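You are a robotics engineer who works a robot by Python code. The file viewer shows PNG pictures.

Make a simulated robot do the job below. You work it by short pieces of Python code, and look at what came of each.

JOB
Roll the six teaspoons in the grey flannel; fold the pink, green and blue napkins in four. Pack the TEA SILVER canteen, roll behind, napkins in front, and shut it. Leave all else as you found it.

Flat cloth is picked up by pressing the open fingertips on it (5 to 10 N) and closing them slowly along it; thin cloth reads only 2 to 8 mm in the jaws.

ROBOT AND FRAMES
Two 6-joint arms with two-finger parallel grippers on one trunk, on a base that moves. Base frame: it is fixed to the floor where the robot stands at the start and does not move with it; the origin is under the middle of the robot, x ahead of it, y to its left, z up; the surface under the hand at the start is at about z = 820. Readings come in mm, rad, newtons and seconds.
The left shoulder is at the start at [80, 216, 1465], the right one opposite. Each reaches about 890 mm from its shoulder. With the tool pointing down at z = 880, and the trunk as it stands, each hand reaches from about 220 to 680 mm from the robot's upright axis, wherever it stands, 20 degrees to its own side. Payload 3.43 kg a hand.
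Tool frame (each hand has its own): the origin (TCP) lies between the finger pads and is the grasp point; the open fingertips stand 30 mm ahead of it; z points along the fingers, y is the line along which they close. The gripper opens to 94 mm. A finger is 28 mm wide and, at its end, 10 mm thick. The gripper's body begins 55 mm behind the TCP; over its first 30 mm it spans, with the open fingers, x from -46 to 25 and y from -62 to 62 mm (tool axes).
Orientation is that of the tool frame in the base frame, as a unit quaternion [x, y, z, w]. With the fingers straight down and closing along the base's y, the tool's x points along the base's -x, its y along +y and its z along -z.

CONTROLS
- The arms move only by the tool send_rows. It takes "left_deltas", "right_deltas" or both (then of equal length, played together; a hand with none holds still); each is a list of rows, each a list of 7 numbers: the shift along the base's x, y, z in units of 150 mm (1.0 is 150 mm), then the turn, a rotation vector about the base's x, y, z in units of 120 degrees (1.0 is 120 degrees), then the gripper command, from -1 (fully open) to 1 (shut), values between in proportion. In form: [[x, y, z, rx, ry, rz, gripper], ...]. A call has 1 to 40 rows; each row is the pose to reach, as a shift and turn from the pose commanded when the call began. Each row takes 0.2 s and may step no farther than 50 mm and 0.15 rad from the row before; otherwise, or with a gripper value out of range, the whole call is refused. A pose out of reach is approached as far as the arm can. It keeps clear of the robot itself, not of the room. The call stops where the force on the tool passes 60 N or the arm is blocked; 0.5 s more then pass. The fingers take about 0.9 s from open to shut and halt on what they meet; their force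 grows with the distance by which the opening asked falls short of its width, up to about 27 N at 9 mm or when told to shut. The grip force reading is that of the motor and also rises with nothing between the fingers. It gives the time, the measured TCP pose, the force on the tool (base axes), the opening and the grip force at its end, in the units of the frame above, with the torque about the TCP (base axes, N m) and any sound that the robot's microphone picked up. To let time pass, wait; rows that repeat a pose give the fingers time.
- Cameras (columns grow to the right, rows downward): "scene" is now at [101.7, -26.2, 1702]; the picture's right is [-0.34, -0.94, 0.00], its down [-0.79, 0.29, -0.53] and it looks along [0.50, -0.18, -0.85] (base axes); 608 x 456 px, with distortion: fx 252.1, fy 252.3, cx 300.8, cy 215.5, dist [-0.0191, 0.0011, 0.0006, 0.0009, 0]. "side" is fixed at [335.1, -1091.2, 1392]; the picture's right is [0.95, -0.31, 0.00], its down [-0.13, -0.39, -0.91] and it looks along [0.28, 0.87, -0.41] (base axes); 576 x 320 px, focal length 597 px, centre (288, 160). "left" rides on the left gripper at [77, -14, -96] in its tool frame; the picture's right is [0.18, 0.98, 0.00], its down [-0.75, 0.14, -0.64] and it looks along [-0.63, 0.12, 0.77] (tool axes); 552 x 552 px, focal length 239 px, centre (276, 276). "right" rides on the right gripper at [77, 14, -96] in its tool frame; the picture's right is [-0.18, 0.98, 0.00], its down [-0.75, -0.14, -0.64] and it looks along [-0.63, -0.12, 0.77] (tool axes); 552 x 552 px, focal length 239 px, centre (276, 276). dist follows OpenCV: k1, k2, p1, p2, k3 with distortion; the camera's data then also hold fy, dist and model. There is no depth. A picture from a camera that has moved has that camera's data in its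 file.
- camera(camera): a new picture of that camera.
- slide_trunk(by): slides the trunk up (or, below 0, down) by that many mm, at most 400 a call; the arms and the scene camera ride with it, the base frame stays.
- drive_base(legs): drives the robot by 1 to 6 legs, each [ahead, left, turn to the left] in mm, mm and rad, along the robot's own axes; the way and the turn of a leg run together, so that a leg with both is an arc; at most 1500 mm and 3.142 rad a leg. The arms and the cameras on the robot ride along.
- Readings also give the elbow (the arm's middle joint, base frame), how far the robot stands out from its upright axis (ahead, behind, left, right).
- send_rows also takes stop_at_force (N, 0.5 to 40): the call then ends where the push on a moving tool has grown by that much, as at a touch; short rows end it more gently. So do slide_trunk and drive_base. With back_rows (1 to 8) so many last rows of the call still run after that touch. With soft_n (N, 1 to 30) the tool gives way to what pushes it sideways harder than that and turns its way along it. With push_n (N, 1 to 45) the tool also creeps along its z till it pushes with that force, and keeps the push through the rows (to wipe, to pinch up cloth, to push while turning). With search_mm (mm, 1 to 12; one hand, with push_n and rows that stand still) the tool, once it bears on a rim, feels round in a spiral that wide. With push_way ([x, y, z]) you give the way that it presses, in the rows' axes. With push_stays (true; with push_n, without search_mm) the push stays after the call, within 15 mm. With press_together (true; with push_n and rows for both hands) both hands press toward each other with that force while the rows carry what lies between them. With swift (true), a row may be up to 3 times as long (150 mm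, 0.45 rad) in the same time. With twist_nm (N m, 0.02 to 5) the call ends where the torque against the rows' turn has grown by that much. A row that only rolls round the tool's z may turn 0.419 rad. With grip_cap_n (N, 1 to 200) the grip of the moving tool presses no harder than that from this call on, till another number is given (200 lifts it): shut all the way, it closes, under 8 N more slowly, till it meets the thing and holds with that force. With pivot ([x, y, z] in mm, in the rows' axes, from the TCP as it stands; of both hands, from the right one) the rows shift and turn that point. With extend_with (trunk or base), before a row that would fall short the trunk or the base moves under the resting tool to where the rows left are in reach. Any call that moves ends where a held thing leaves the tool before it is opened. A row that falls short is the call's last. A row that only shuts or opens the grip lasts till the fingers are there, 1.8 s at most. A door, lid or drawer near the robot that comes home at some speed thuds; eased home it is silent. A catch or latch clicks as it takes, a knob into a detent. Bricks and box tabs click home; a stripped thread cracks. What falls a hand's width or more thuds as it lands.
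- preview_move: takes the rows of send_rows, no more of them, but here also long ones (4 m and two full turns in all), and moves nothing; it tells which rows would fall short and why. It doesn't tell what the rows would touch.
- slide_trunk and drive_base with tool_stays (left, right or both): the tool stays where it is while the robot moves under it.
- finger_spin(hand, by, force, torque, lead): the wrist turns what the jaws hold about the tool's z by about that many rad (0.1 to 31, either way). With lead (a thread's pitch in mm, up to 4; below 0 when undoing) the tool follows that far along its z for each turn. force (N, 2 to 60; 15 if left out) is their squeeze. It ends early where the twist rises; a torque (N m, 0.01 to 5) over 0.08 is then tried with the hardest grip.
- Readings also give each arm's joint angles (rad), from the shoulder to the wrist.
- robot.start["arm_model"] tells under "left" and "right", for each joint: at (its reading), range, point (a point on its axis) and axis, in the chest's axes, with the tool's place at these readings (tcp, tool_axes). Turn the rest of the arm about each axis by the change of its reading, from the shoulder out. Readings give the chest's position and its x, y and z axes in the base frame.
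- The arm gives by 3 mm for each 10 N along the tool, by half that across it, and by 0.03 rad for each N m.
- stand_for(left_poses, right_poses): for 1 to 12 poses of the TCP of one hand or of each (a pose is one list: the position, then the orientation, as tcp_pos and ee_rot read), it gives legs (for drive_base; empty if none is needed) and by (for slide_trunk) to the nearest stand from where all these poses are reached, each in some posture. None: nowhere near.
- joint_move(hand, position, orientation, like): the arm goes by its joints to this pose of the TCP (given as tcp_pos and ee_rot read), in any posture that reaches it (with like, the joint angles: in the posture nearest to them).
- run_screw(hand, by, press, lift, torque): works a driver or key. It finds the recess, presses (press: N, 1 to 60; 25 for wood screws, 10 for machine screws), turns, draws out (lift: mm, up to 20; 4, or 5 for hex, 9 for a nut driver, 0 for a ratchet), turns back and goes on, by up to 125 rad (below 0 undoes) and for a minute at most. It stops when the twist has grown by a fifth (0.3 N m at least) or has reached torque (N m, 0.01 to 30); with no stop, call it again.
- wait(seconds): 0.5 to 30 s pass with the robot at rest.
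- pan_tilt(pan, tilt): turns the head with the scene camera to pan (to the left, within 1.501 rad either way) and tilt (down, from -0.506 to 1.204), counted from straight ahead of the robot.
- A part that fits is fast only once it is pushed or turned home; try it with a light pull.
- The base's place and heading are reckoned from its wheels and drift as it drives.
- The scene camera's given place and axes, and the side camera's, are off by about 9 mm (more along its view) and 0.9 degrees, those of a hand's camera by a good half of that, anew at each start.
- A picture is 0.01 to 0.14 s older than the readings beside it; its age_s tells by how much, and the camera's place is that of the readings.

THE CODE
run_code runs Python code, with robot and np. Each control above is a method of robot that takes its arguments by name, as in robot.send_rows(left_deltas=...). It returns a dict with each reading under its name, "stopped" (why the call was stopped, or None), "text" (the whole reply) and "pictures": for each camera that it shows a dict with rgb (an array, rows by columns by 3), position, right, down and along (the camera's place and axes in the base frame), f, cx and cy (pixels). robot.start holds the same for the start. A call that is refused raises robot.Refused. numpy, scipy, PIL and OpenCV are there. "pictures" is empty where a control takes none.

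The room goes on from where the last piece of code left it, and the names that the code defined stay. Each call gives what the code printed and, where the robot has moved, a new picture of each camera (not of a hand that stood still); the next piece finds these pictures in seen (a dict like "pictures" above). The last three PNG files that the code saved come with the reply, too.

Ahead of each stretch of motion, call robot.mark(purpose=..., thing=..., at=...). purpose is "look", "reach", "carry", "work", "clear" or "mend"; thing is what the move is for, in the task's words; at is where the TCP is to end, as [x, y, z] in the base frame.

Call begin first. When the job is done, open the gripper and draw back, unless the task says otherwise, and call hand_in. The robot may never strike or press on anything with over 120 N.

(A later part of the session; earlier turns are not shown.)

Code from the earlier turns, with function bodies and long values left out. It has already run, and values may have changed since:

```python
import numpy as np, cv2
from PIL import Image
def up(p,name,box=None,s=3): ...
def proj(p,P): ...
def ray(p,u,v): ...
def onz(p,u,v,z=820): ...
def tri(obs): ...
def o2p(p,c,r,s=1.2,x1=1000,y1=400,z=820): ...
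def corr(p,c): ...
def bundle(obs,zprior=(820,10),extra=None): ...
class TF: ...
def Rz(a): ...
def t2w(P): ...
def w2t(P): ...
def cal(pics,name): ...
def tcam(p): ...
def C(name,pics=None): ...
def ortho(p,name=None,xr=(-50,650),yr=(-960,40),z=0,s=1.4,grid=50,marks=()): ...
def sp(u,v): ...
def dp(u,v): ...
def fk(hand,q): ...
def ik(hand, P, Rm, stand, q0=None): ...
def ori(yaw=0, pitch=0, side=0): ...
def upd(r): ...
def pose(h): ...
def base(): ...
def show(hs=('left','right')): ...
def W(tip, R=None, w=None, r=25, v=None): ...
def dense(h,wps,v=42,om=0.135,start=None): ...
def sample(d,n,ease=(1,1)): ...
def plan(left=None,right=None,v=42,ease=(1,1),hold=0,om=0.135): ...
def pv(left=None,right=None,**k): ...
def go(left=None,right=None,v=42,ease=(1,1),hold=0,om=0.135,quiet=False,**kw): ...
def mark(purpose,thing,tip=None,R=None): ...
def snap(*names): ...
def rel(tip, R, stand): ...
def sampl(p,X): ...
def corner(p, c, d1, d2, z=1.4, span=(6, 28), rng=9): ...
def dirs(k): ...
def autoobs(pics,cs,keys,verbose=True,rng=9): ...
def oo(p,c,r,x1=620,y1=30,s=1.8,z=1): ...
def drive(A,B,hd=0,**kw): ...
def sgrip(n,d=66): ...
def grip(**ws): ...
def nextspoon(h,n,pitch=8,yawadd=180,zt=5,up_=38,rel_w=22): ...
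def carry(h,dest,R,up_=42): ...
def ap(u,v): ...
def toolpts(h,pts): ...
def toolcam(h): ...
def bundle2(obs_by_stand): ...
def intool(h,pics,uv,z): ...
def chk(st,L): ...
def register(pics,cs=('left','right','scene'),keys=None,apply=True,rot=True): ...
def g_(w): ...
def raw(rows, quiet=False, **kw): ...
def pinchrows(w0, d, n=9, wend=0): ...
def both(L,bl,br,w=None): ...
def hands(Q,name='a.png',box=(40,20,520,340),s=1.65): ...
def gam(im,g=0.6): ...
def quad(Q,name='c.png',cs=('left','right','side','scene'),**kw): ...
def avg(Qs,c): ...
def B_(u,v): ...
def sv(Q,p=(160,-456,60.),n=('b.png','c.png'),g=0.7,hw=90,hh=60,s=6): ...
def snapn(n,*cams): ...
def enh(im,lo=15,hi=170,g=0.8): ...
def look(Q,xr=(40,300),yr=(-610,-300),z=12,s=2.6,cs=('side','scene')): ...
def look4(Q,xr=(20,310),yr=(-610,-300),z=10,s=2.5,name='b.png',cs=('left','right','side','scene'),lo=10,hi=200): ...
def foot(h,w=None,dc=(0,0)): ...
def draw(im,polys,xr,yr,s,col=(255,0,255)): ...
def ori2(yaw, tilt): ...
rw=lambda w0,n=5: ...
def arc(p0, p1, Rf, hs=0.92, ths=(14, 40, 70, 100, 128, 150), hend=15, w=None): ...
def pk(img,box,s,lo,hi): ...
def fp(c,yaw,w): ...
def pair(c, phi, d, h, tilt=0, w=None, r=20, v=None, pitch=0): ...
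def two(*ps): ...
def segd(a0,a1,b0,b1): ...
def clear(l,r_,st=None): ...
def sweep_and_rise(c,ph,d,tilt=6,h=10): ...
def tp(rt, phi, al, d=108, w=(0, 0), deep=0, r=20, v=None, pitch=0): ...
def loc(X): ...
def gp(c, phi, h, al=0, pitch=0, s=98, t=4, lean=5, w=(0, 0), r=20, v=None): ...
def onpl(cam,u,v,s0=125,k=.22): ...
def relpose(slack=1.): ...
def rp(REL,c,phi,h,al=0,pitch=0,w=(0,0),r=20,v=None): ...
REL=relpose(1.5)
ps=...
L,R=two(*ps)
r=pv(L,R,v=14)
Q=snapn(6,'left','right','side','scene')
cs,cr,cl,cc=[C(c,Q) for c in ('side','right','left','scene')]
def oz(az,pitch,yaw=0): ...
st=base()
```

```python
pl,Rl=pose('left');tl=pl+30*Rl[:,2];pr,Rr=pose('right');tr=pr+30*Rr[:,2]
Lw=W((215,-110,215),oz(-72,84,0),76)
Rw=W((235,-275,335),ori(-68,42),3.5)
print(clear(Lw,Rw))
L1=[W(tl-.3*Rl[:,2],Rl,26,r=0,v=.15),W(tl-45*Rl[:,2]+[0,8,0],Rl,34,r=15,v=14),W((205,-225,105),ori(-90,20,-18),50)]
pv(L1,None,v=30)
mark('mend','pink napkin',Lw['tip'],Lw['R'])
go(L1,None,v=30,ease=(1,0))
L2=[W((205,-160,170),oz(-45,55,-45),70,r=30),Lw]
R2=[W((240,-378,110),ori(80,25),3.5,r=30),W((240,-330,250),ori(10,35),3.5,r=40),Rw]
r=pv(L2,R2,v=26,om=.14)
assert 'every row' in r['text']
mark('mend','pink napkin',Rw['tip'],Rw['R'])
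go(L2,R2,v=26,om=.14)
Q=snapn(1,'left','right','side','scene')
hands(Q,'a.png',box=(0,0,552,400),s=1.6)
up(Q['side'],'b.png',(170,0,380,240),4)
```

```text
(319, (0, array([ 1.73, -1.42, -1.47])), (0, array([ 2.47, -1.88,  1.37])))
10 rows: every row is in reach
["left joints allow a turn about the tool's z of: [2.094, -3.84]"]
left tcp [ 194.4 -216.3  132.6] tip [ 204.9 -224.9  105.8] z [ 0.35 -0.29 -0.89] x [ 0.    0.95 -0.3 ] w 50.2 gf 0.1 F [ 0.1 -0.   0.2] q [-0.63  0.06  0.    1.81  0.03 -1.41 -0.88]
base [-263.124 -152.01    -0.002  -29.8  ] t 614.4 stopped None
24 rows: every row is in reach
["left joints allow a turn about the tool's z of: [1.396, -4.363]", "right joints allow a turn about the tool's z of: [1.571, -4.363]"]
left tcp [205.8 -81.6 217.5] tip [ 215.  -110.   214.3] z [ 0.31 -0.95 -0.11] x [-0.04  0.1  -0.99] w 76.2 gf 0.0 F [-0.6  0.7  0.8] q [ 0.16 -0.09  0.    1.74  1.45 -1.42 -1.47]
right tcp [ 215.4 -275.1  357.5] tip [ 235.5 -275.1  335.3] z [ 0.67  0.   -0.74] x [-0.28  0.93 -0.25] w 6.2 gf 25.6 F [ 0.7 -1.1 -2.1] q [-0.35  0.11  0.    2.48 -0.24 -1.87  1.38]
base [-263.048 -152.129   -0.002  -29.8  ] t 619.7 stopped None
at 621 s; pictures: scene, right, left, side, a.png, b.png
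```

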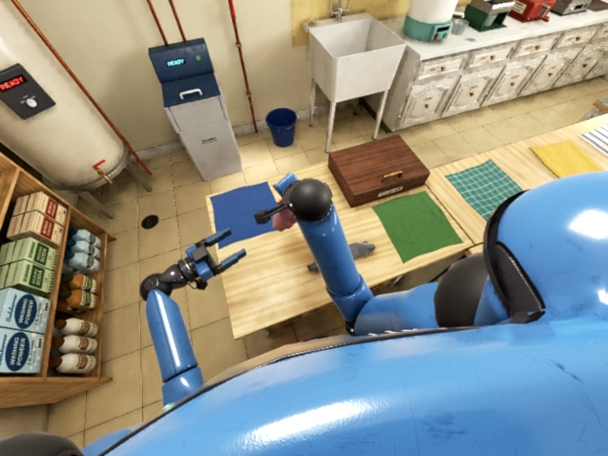

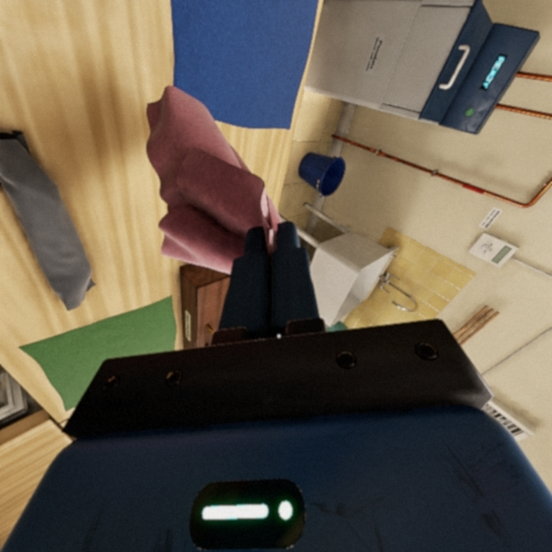

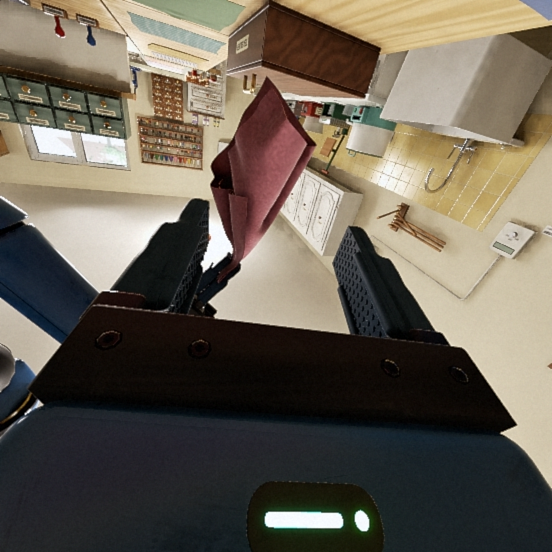

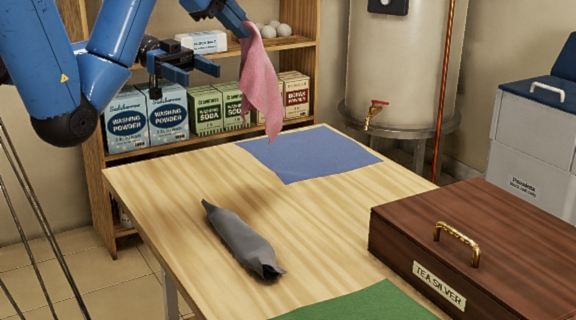

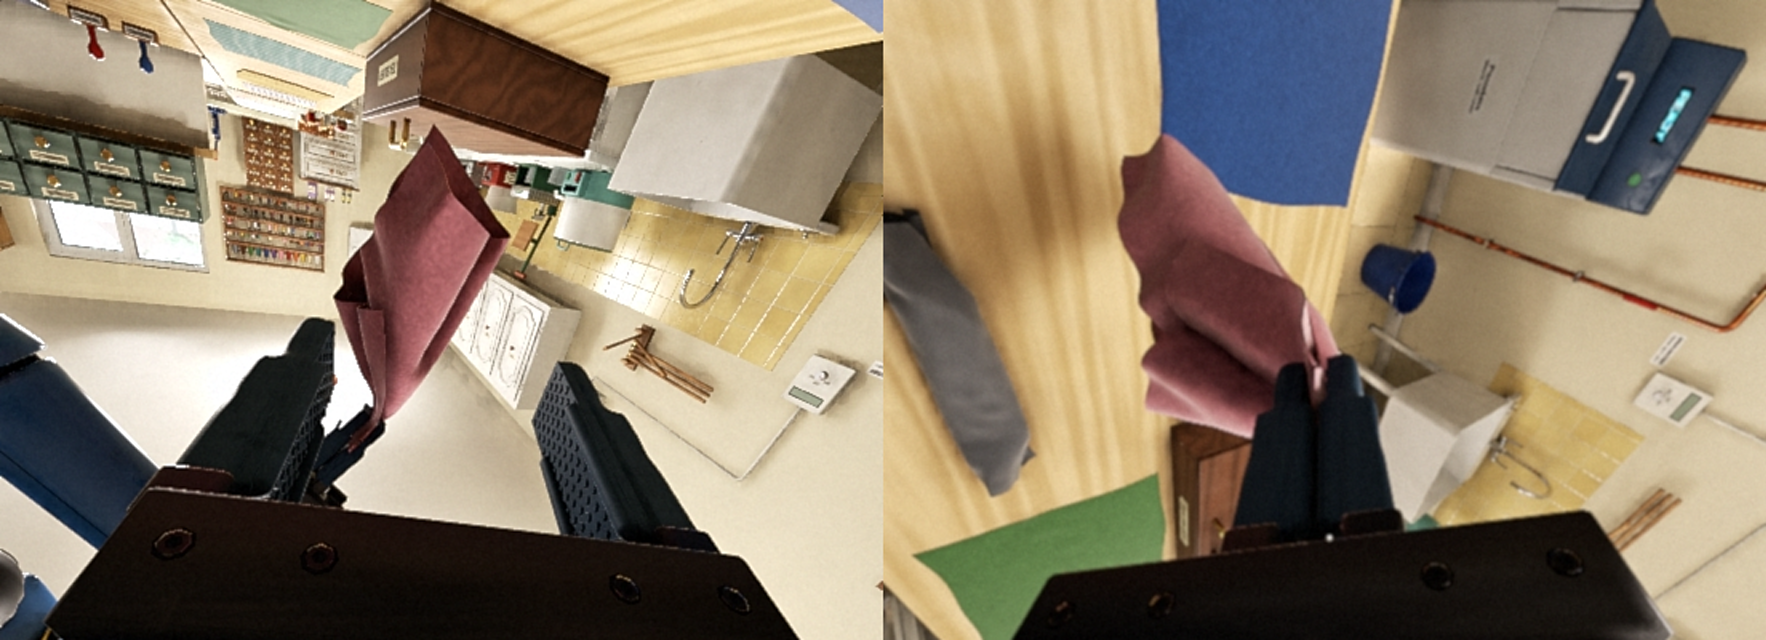

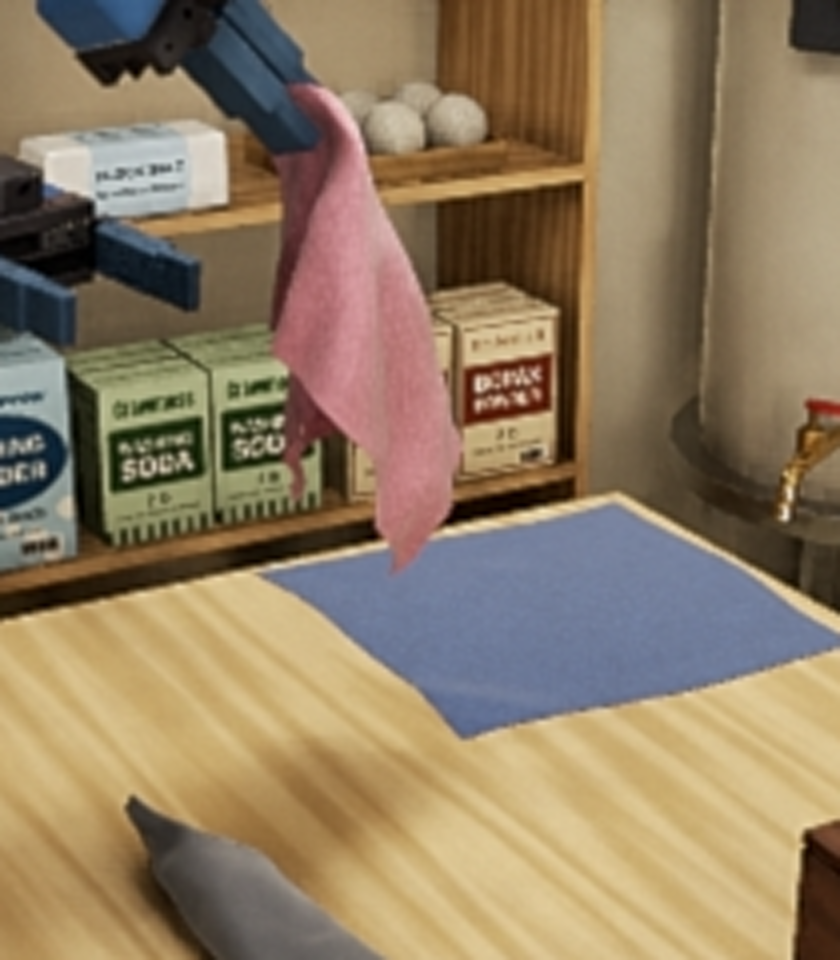

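```python
Q=snapn(6,'left','right','side','scene')
a=gam(pk(Q['left']['rgb'],(195,65,330,300),4.4,5,170),.75);a=a[::-1,::-1]
b=gam(pk(Q['right']['rgb'],(130,70,320,300),4.5,5,190),.85)
Image.fromarray(np.hstack([a[:1030],b[:1030]])).save('a.png')
s1=pk(Q['side']['rgb'],(225,10,300,150),7,10,240)
s2=pk(Q['scene']['rgb'],(250,180,320,245),12,10,220)
Image.fromarray(np.hstack([s1,np.vstack([s2,np.zeros((s1.shape[0]-s2.shape[0],s2.shape[1],3),np.uint8)])])).save('b.png')
```

```text
at 631 s; pictures: a.png, b.png
```

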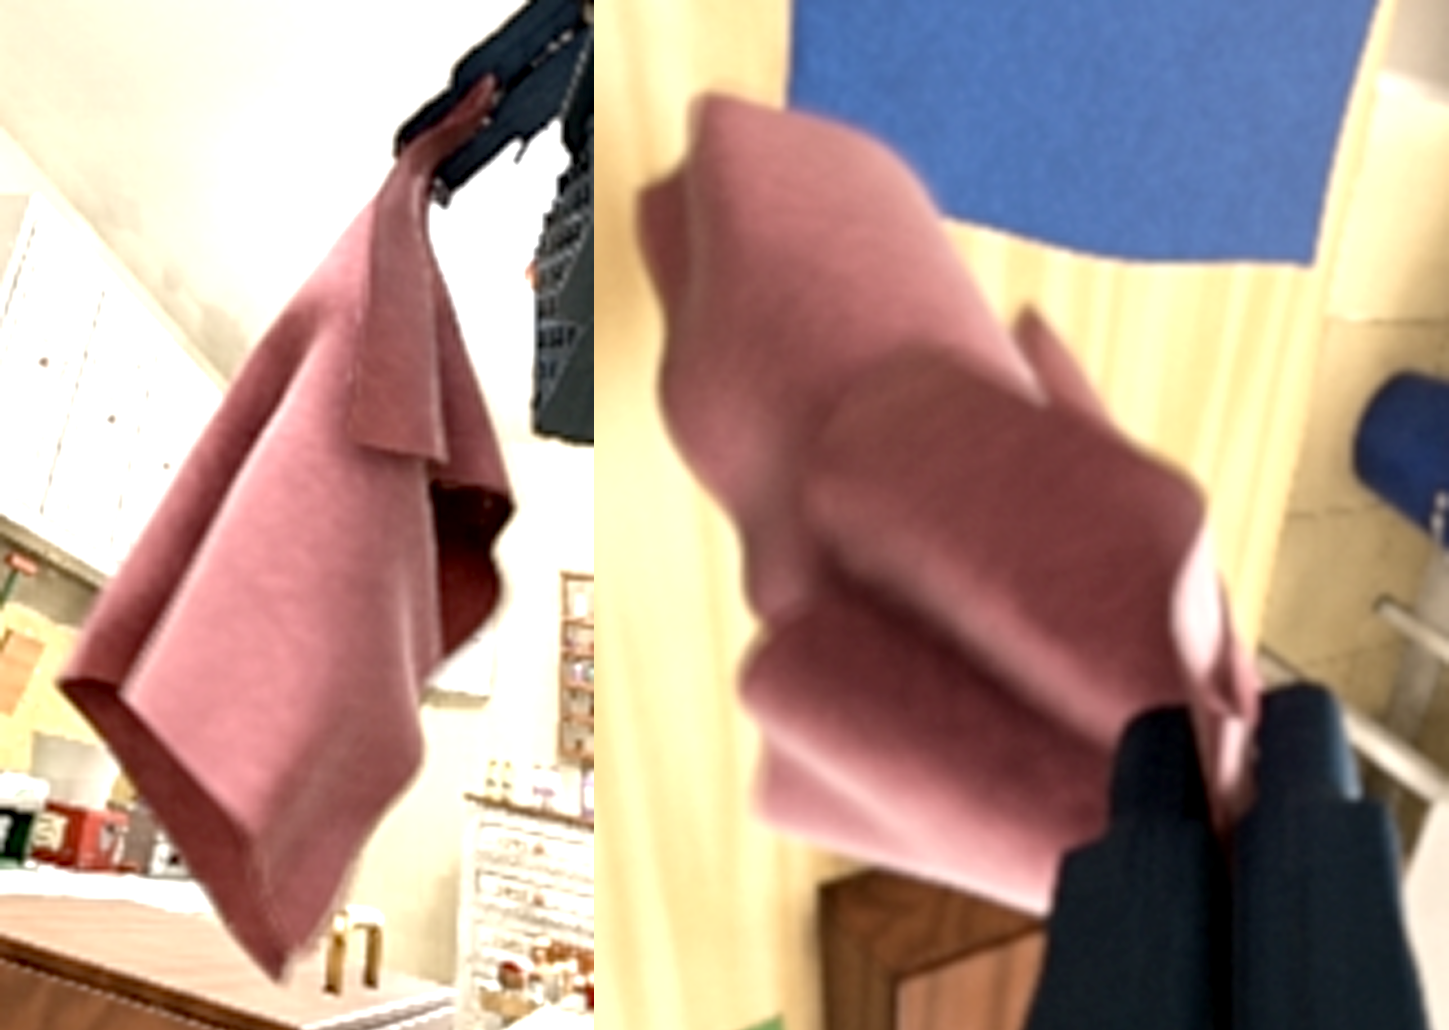

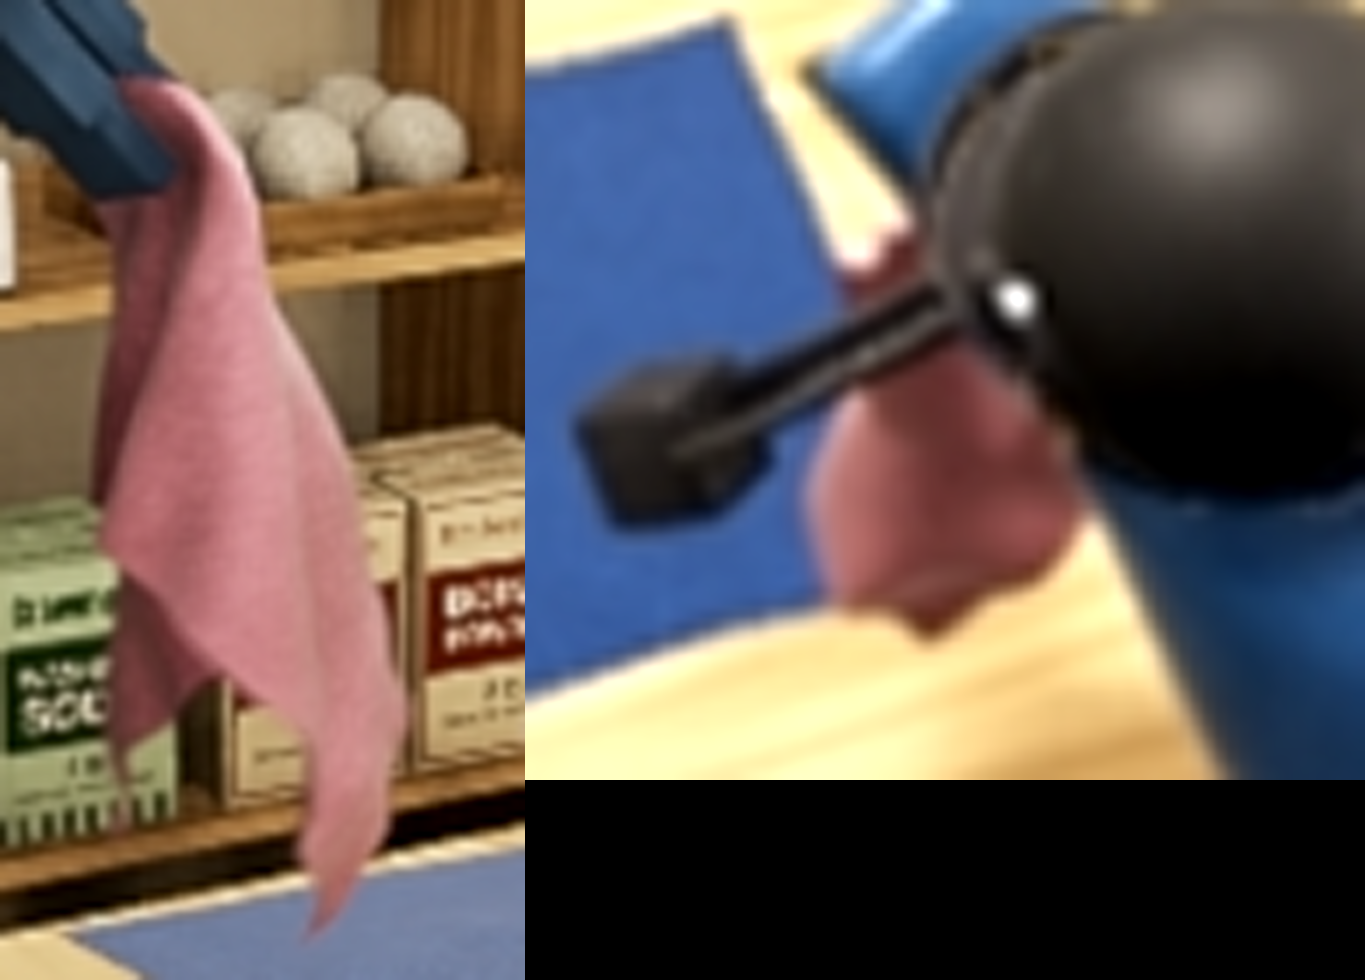

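```python
cs,cr,cl,cc=[C(c,Q) for c in ('side','right','left','scene')]
lp=lambda x,y:(330-x/4.4,300-y/4.4)
sp=lambda x,y:(225+x/7,10+y/7)
rpx=lambda x,y:(130+(x-594)/4.5,70+y/4.5)
pr,Rr=pose('right');tr=pr+30*Rr[:,2]
for n,ob in (('lowest',[(cl,*lp(280,982)),(cs,*sp(308,940))]),('low2',[(cl,*lp(262,860)),(cs,*sp(120,835))]),('low2b',[(cl,*lp(420,770)),(cs,*sp(120,835))]),('low2c',[(cl,*lp(285,975)),(cs,*sp(120,835))]),('far',[(cl,*lp(60,685)),(cs,*sp(405,710))]),('near',[(cl,*lp(512,500)),(cs,*sp(100,545))])):
    X,e=tri(ob);print(n,X.round(),round(np.linalg.norm(X-tr)),e,proj(cr,X).round(),((proj(cr,X)-[130,70])*4.5+[594,0]).round())
for n,uv in (('cornerA',lp(447,462)),('cornerB',lp(355,445)),('c',lp(432,483))):
    d=ray(cl,*uv);print(n)
    for k in range(240,360,20):
        X=cl['position']+k*d;print('   ',X.round(),round(np.linalg.norm(X-tr)),((proj(cr,X)-[130,70])*4.5+[594,0]).round(),((proj(cs,X)-[225,10])*7).round())
```

```text
lowest [ 258. -314.  125.] 215 [array([0.6, 1.6]), array([-0.3,  0.7])] [166. 175.] [756. 473.]
low2 [ 239. -242.  144.] 194 [array([-2.7, -8.9]), array([ 1.2, -3.2])] [148. 105.] [674. 157.]
low2b [ 217. -289.  166.] 171 [array([-3.5, -9.2]), array([ 1.6, -4.2])] [140. 167.] [637. 438.]
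low2c [ 236. -240.  135.] 204 [array([1.2, 3.3]), array([-0.5,  1.1])] [140. 100.] [638. 136.]
far [ 314. -271.  173.] 180 [array([-0.2, -2. ]), array([ 0.2, -1. ])] [231. 150.] [1049.  359.]
near [ 204. -300.  244.] 100 [array([0.1, 0.7]), array([0. , 0.5])] [163. 219.] [745. 668.]
cornerA
    [ 206. -214.  226.] 129 [636.  21.] [-28. 528.]
    [ 210. -233.  231.] 115 [700. 200.] [ 12. 524.]
    [ 214. -252.  237.] 103 [756. 356.] [ 53. 520.]
    [ 218. -271.  243.] 94 [805. 491.] [ 95. 515.]
    [ 221. -289.  249.] 89 [847. 610.] [139. 511.]
    [ 225. -308.  254.] 88 [885. 715.] [184. 506.]
cornerB
    [ 226. -209.  226.] 128 [776.   4.] [ 26. 512.]
    [ 231. -228.  232.] 114 [838. 174.] [ 71. 507.]
    [ 236. -246.  238.] 102 [891. 320.] [117. 501.]
    [ 241. -265.  243.] 93 [937. 447.] [165. 495.]
    [ 247. -283.  249.] 87 [978. 559.] [213. 489.]
    [ 252. -302.  255.] 86 [1014.  659.] [263. 483.]
c
    [ 209. -215.  221.] 132 [647.  26.] [-17. 542.]
    [ 213. -234.  227.] 118 [709. 200.] [ 24. 540.]
    [ 217. -253.  232.] 107 [764. 351.] [ 66. 537.]
    [ 221. -272.  237.] 99 [811. 482.] [110. 534.]
    [ 225. -290.  243.] 94 [852. 597.] [154. 531.]
    [ 229. -309.  248.] 94 [889. 699.] [200. 528.]
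at 631 s; pictures: none, as the robot has not moved
```

```python
Q=snapn(3,'left','right','side')
a=gam(pk(Q['left']['rgb'],(200,150,290,290),7.4,5,170),.75);a=a[::-1,::-1]
b=gam(pk(Q['right']['rgb'],(135,75,300,280),5.06,15,170),.85)
Image.fromarray(np.hstack([a[:1030],b[:1030]])).save('a.png')
Image.fromarray(pk(Q['side']['rgb'],(225,10,300,150),7,10,240)).save('b.png')
```

```text
at 637 s; pictures: a.png, b.png
```

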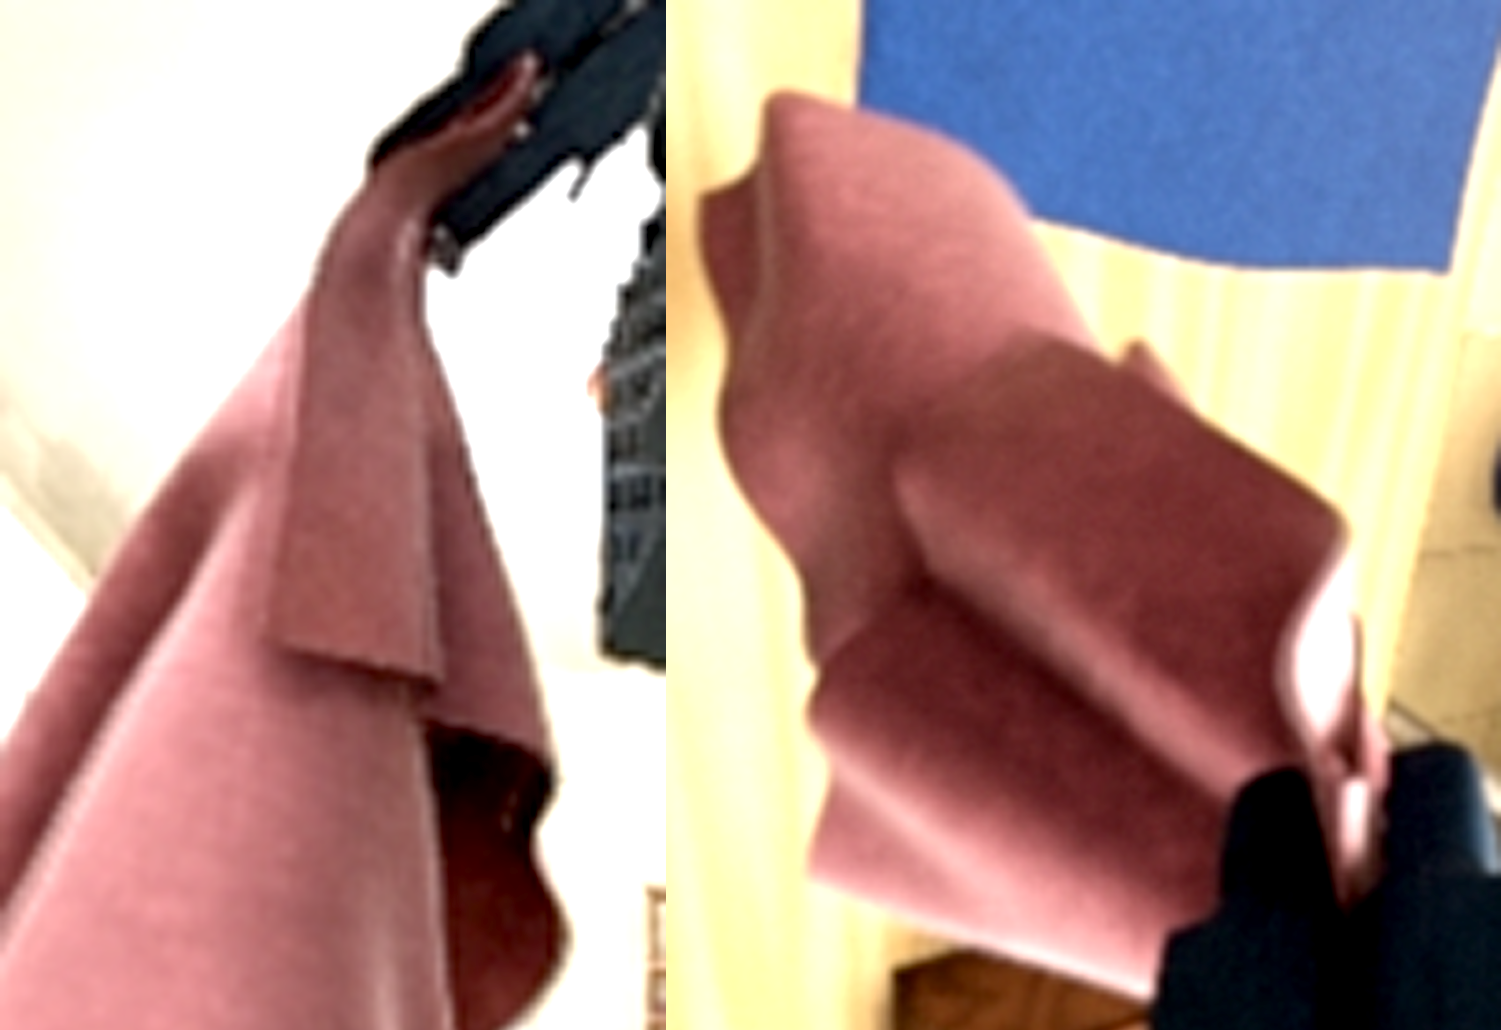

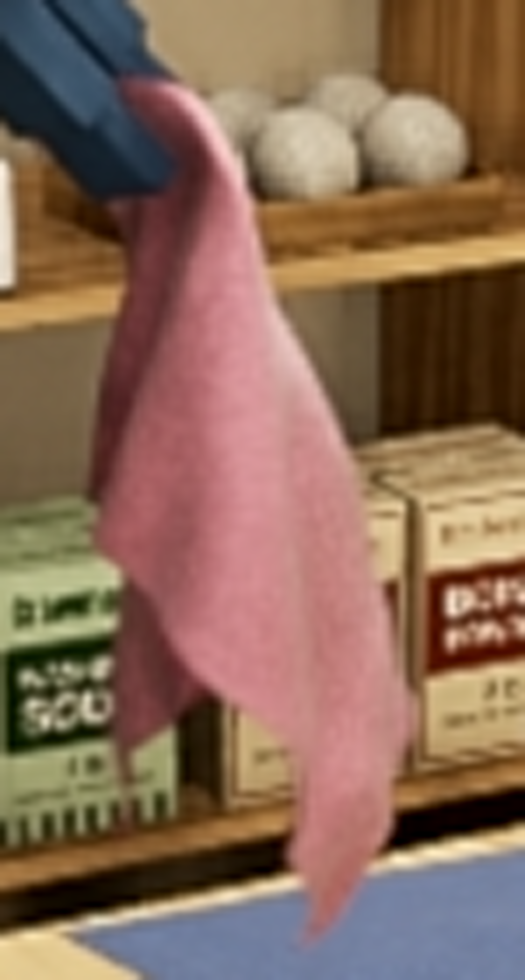

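```python
cs,cr,cl=[C(c,Q) for c in ('side','right','left')]
lp=lambda x,y:(290-x/7.4,290-y/7.4)
rpx=lambda x,y:(135+(x-666)/5.06,75+y/5.06)
for n,ob in (('corner',[(cl,*lp(270,640)),(cr,*rpx(1045,335))]),('flapfold',[(cl,*lp(442,688)),(cr,*rpx(895,465))]),('valley',[(cl,*lp(425,722)),(cr,*rpx(925,580))]),('lobe2',[(cl,*lp(552,770)),(cr,*rpx(810,710))]),('Fbend',[(cl,*lp(330,235)),(cr,*rpx(1345,530))]),('tip2',[(cl,*lp(300,640)),(cr,*rpx(1135,345))])):
    X,e=tri(ob);print(n,X.round(),round(np.linalg.norm(X-tr)),e)
for z in (-30,60,150):
  st=base();st[3]=z
  for az,p in ((0,10),(0,20),(45,42),(70,42),(85,42)):
    R_=oz(az,p,-68);e,q,el=ik('right',np.array([235,-275,335])-30*R_[:,2],R_,st);print('R',z,az,p,round(e),q.round(2))
  for az,p in ((-90,85),(-110,85),(-125,85),(-140,85)):
    R_=oz(az,p,0);e,q,el=ik('left',np.array([235,-260,245])-30*R_[:,2],R_,st);print('L',z,az,p,round(e),q.round(2))
```

```text
corner [ 243. -245.  243.] 97 [array([1.2, 0.8]), array([-2. ,  0.6])]
flapfold [ 219. -262.  243.] 95 [array([1. , 0.5]), array([-1.7,  0.4])]
valley [ 224. -280.  242.] 94 [array([0.3, 0.2]), array([-0.5,  0.1])]
lobe2 [ 206. -298.  242.] 101 [array([-0.3, -0.1]), array([ 0.4, -0.1])]
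Fbend [ 241. -246.  314.] 36 [array([0.1, 0.1]), array([-0.2,  0.1])]
tip2 [ 246. -247.  248.] 92 [array([6.7, 5.3]), array([-12.3,   3.5])]
R -30 0 10 78 [-0.25  0.24  0.    2.27 -0.07 -2.01  1.39]
R -30 0 20 49 [-0.28  0.22  0.    2.34 -0.12 -2.01  1.37]
R -30 45 42 0 [ 0.06  0.19  0.    2.38  0.57 -1.96  0.73]
R -30 70 42 18 [ 0.15  0.26  0.    2.19  0.86 -2.01  0.39]
R -30 85 42 39 [ 0.17  0.3   0.    2.07  0.97 -2.01  0.19]
L -30 -90 85 0 [-0.21  0.2   0.    1.49  1.46 -1.37 -1.44]
L -30 -110 85 0 [-0.2   0.45  0.    1.12  1.48 -1.71 -1.59]
L -30 -125 85 0 [-0.23  0.7   0.    0.68  1.41 -1.92 -1.81]
L -30 -140 85 21 [-0.27  0.96  0.    0.22  1.22 -2.01 -2.08]
R 60 0 10 32 [-0.24  0.2   0.    2.11 -0.05 -2.01  1.4 ]
R 60 0 20 4 [-0.27  0.17  0.    2.19 -0.1  -2.01  1.4 ]
R 60 45 42 0 [ 0.06 -0.    0.    2.24  0.53 -1.68  0.56]
R 60 70 42 0 [ 0.15  0.15  0.    2.05  0.77 -1.91  0.19]
R 60 85 42 7 [ 0.15  0.24  0.    1.92  0.85 -2.01 -0.01]
L 60 -90 85 0 [-0.21  0.24  0.    1.14  1.52 -1.35 -1.74]
L 60 -110 85 0 [-0.2   0.58  0.    0.6   1.43 -1.67 -1.97]
L 60 -125 85 23 [-0.23  0.81  0.    0.22  1.28 -1.77 -2.17]
L 60 -140 85 55 [-0.26  0.86  0.    0.22  1.15 -1.86 -2.2 ]
R 150 0 10 0 [-0.24  0.16  0.    1.93 -0.04 -1.92  1.41]
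R 150 0 20 0 [-0.27  0.05  0.    2.03 -0.09 -1.74  1.42]
R 150 45 42 0 [ 0.06 -0.11  0.    2.05  0.53 -1.42  0.4 ]
R 150 70 42 0 [ 0.15  0.06  0.    1.87  0.72 -1.7  -0.  ]
R 150 85 42 0 [ 0.15  0.17  0.    1.73  0.77 -1.86 -0.21]
L 150 -90 85 0 [-0.21  0.47  0.    0.45  1.63 -1.35 -2.22]
L 150 -110 85 34 [-0.2   0.66  0.    0.22  1.4  -1.5  -2.27]
L 150 -125 85 64 [-0.22  0.72  0.    0.22  1.24 -1.6  -2.26]
L 150 -140 85 93 [-0.26  0.77  0.    0.22  1.09 -1.68 -2.29]
at 637 s; pictures: none, as the robot has not moved
```

```python
K=np.array([242,-245,0.]);Rq=Rz(np.radians(38))
Rw2=W(K+Rq@(tr-K),Rq@Rr,3.5)
Rh=Rz(np.radians(19));Rm=W(K+Rh@(tr-K),Rh@Rr,3.5)
Rl2=oz(-105,86,0);Lw2=W(np.array([242,-245,257])-48*Rl2[:,2],Rl2,50)
print(clear(Lw2,Rw2))
r=pv([Lw2],[Rm,Rw2],v=12,om=.07)
assert 'every row' in r['text']
mark('mend','pink napkin',Lw2['tip'],Rl2)
go([Lw2],[Rm,Rw2],v=12,om=.07)
Q=snapn(2,'left','right','side')
Q=snapn(2,'left','right','side')
a=gam(pk(Q['left']['rgb'],(185,90,375,320),4.5,5,170),.75);a=a[::-1,::-1]
b=gam(pk(Q['right']['rgb'],(120,75,300,280),5.06,15,170),.85)
Image.fromarray(np.hstack([a[:1030],b[:1030]])).save('a.png')
Image.fromarray(pk(Q['side']['rgb'],(215,10,310,150),7,10,240)).save('b.png')
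```

```text
(266, (0, array([ 1.21, -1.76, -1.53])), (0, array([ 2.35, -1.9 ,  0.81])))
11 rows: every row is in reach
["left joints allow a turn about the tool's z of: [1.396, -4.538]", "right joints allow a turn about the tool's z of: [2.094, -3.665]"]
left tcp [ 261.9 -170.4  262.4] tip [ 254.2 -199.3  260.3] z [-0.26 -0.96 -0.07] x [ 0.02  0.07 -1.  ] w 49.9 gf 0.1 F [-0.9  1.4  0.3] q [-0.07  0.4   0.    1.23  1.51 -1.76 -1.52]
right tcp [ 239.4 -285.5  357.1] tip [ 255.2 -273.2  334.8] z [ 0.53  0.41 -0.74] x [-0.79  0.56 -0.25] w 6.2 gf 25.3 F [ 0.1 -2.2 -1.8] q [ 0.    0.19  0.    2.36  0.46 -1.9   0.81]
base [-263.048 -152.129   -0.001  -29.8  ] t 643.0 stopped None
at 647 s; pictures: scene, right, left, side, a.png, b.png
```

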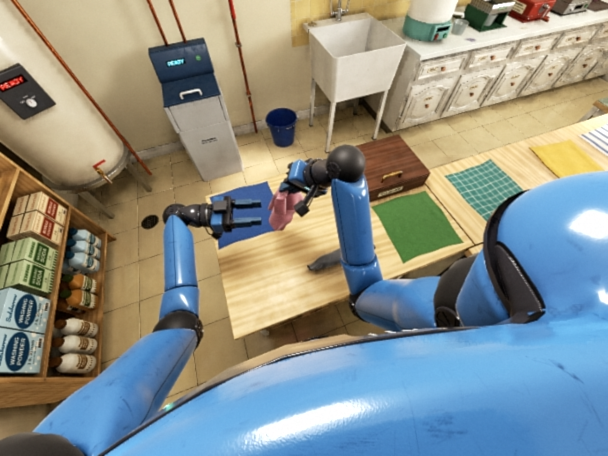

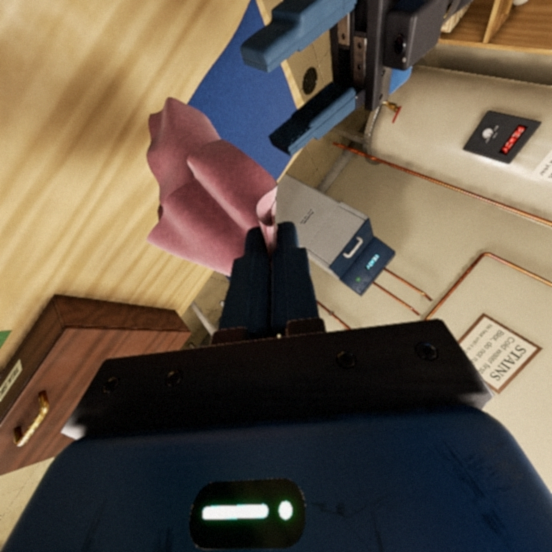

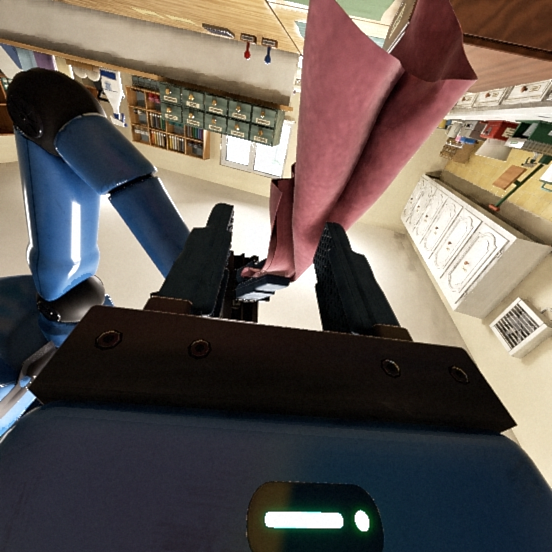

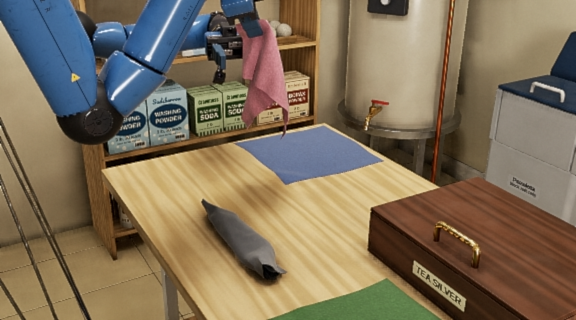

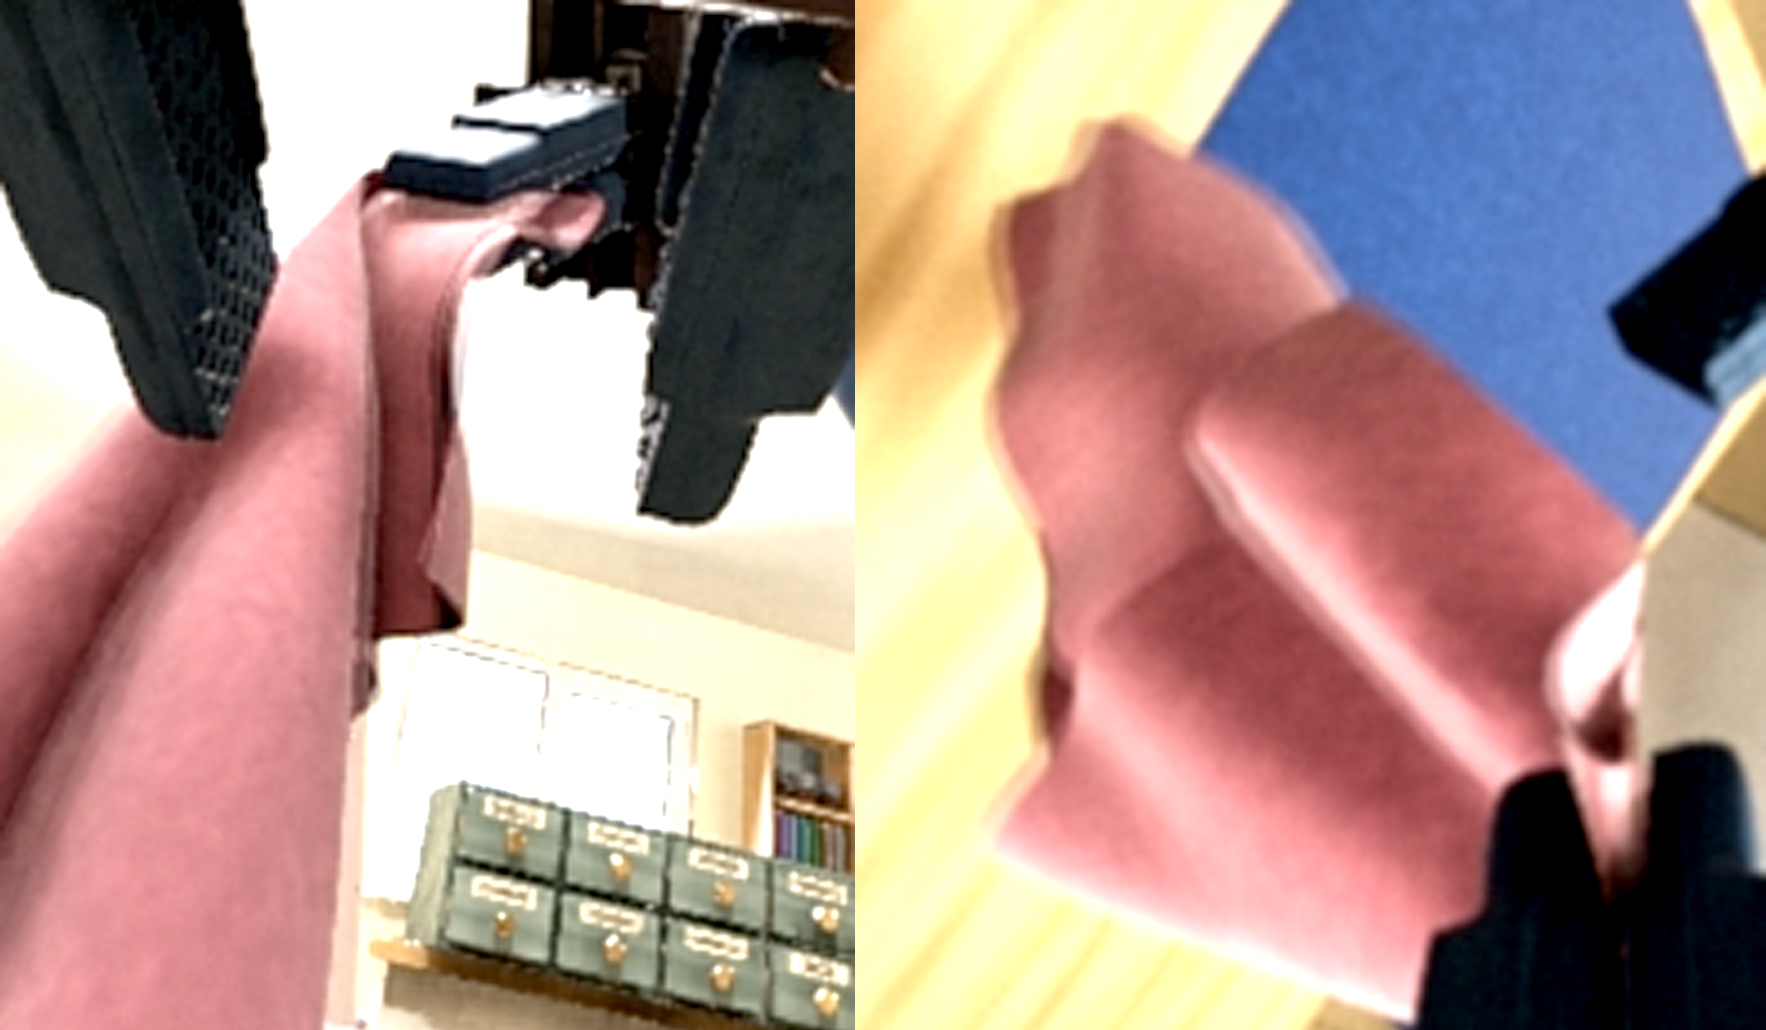

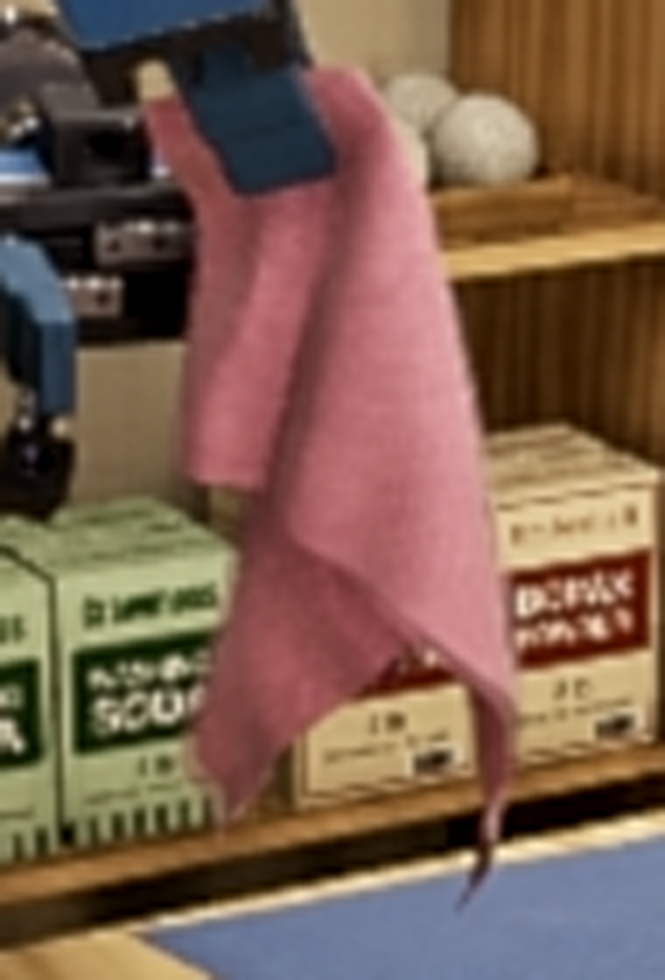

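```python
Q=snapn(4,'left','right','side')
cs,cr,cl=[C(c,Q) for c in ('side','right','left')]
a=gam(pk(Q['left']['rgb'],(255,160,315,290),8,15,170),.8);a=a[::-1,::-1]
b=gam(pk(Q['right']['rgb'],(150,115,290,245),8,25,150),1.)
Image.fromarray(np.hstack([a,b])).save('a.png')
lp=lambda x,y:(375-x/4.5,320-y/4.5);rpx=lambda x,y:(120+(x-855)/5.06,75+y/5.06);sp=lambda x,y:(215+x/7,10+y/7)
for n,ob in (('corner',[(cl,*lp(422,568)),(cr,*rpx(1355,298))]),('fold',[(cl,*lp(465,620)),(cr,*rpx(1188,435))]),('fold s',[(cl,*lp(465,620)),(cs,*sp(190,482))]),('lobe',[(cl,*lp(372,635)),(cs,*sp(265,490))]),('lobe low',[(cl,*lp(345,800)),(cs,*sp(240,590))])):
    X,e=tri(ob);print(n,X.round(),e)
```

```text
corner [ 245. -235.  246.] [array([-2.2, -2.5]), array([2.6, 2.3])]
fold [ 232. -266.  250.] [array([-0.6, -0.5]), array([0.8, 0.7])]
fold s [ 236. -248.  244.] [array([-0. , -1.2]), array([ 0. , -0.4])]
lobe [ 248. -270.  245.] [array([0. , 0.7]), array([-0. ,  0.3])]
lobe low [ 247. -258.  216.] [array([-1.1, -3. ]), array([ 0.5, -0.9])]
at 654 s; pictures: a.png
```

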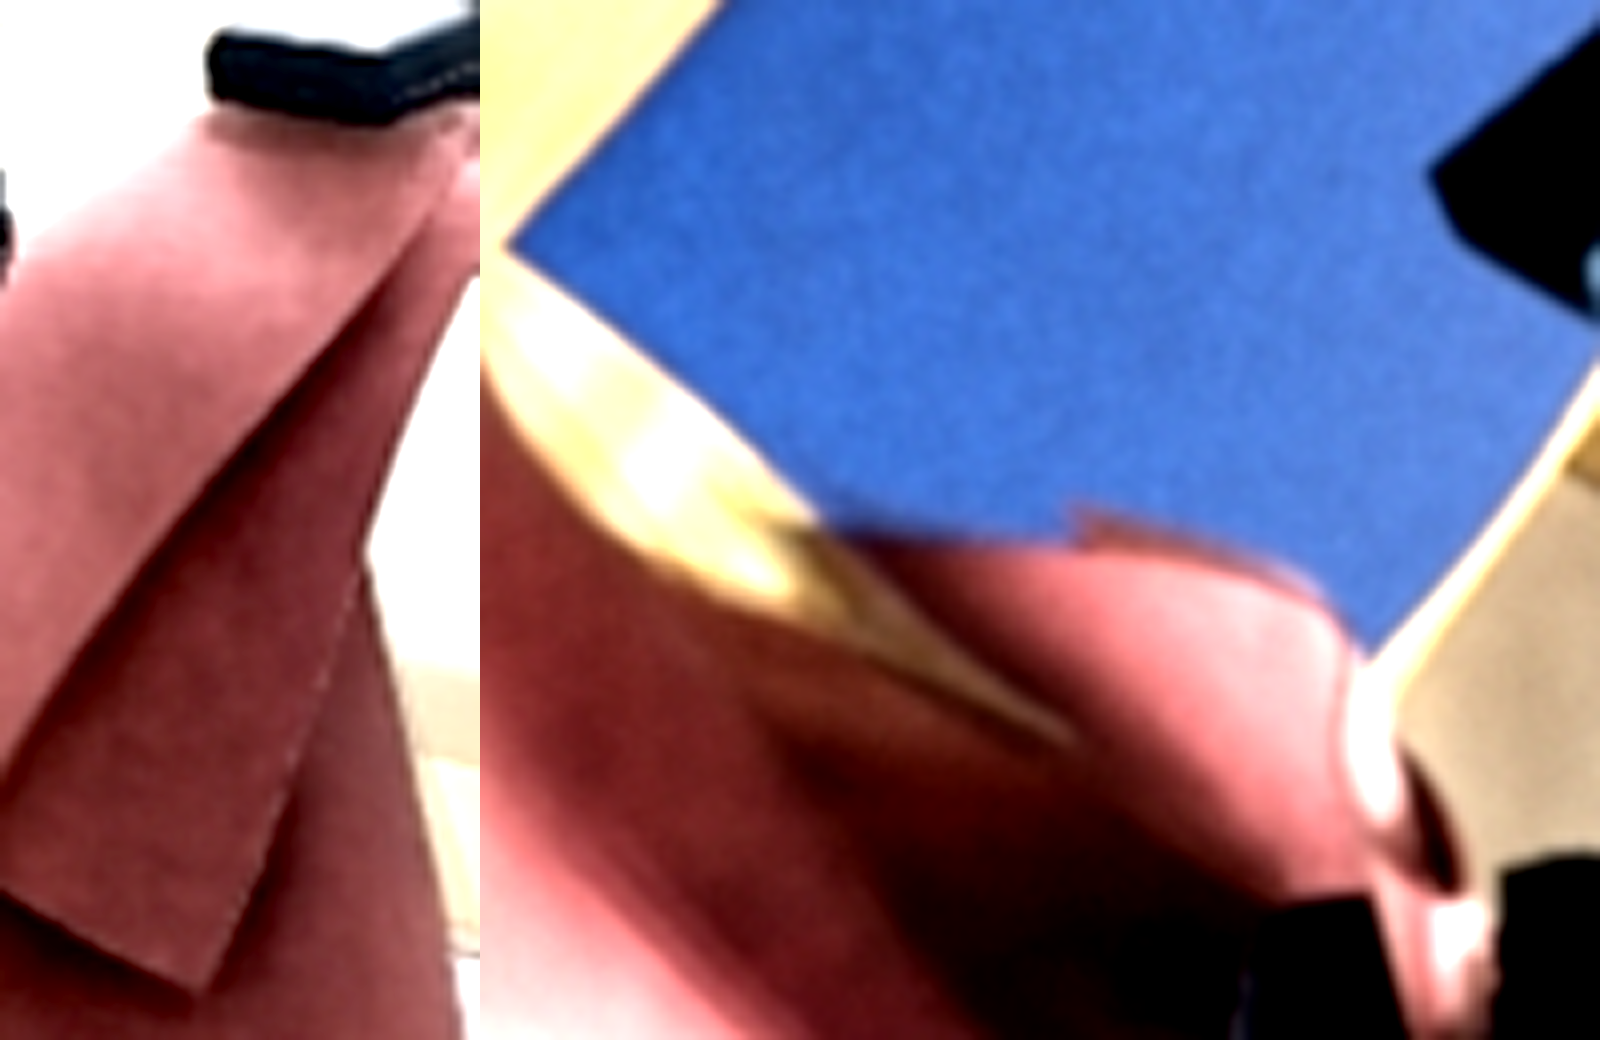

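```python
Q=snapn(3,'left','right','side','scene')
cs,cr,cl=[C(c,Q) for c in ('side','right','left')]
a=gam(pk(Q['left']['rgb'],(200,20,480,320),3.4,5,190),.8);a=a[::-1,::-1]
b=gam(pk(Q['right']['rgb'],(110,80,300,290),4.86,15,170),.85)
Image.fromarray(np.hstack([a[:1020],b[:1020]])).save('a.png')
s1=pk(Q['side']['rgb'],(215,10,310,150),7,10,240)
s2=pk(Q['scene']['rgb'],(250,175,320,240),12,10,220)
Image.fromarray(np.hstack([s1,np.vstack([s2,np.zeros((s1.shape[0]-s2.shape[0],s2.shape[1],3),np.uint8)])])).save('b.png')
```

```text
at 660 s; pictures: a.png, b.png
```

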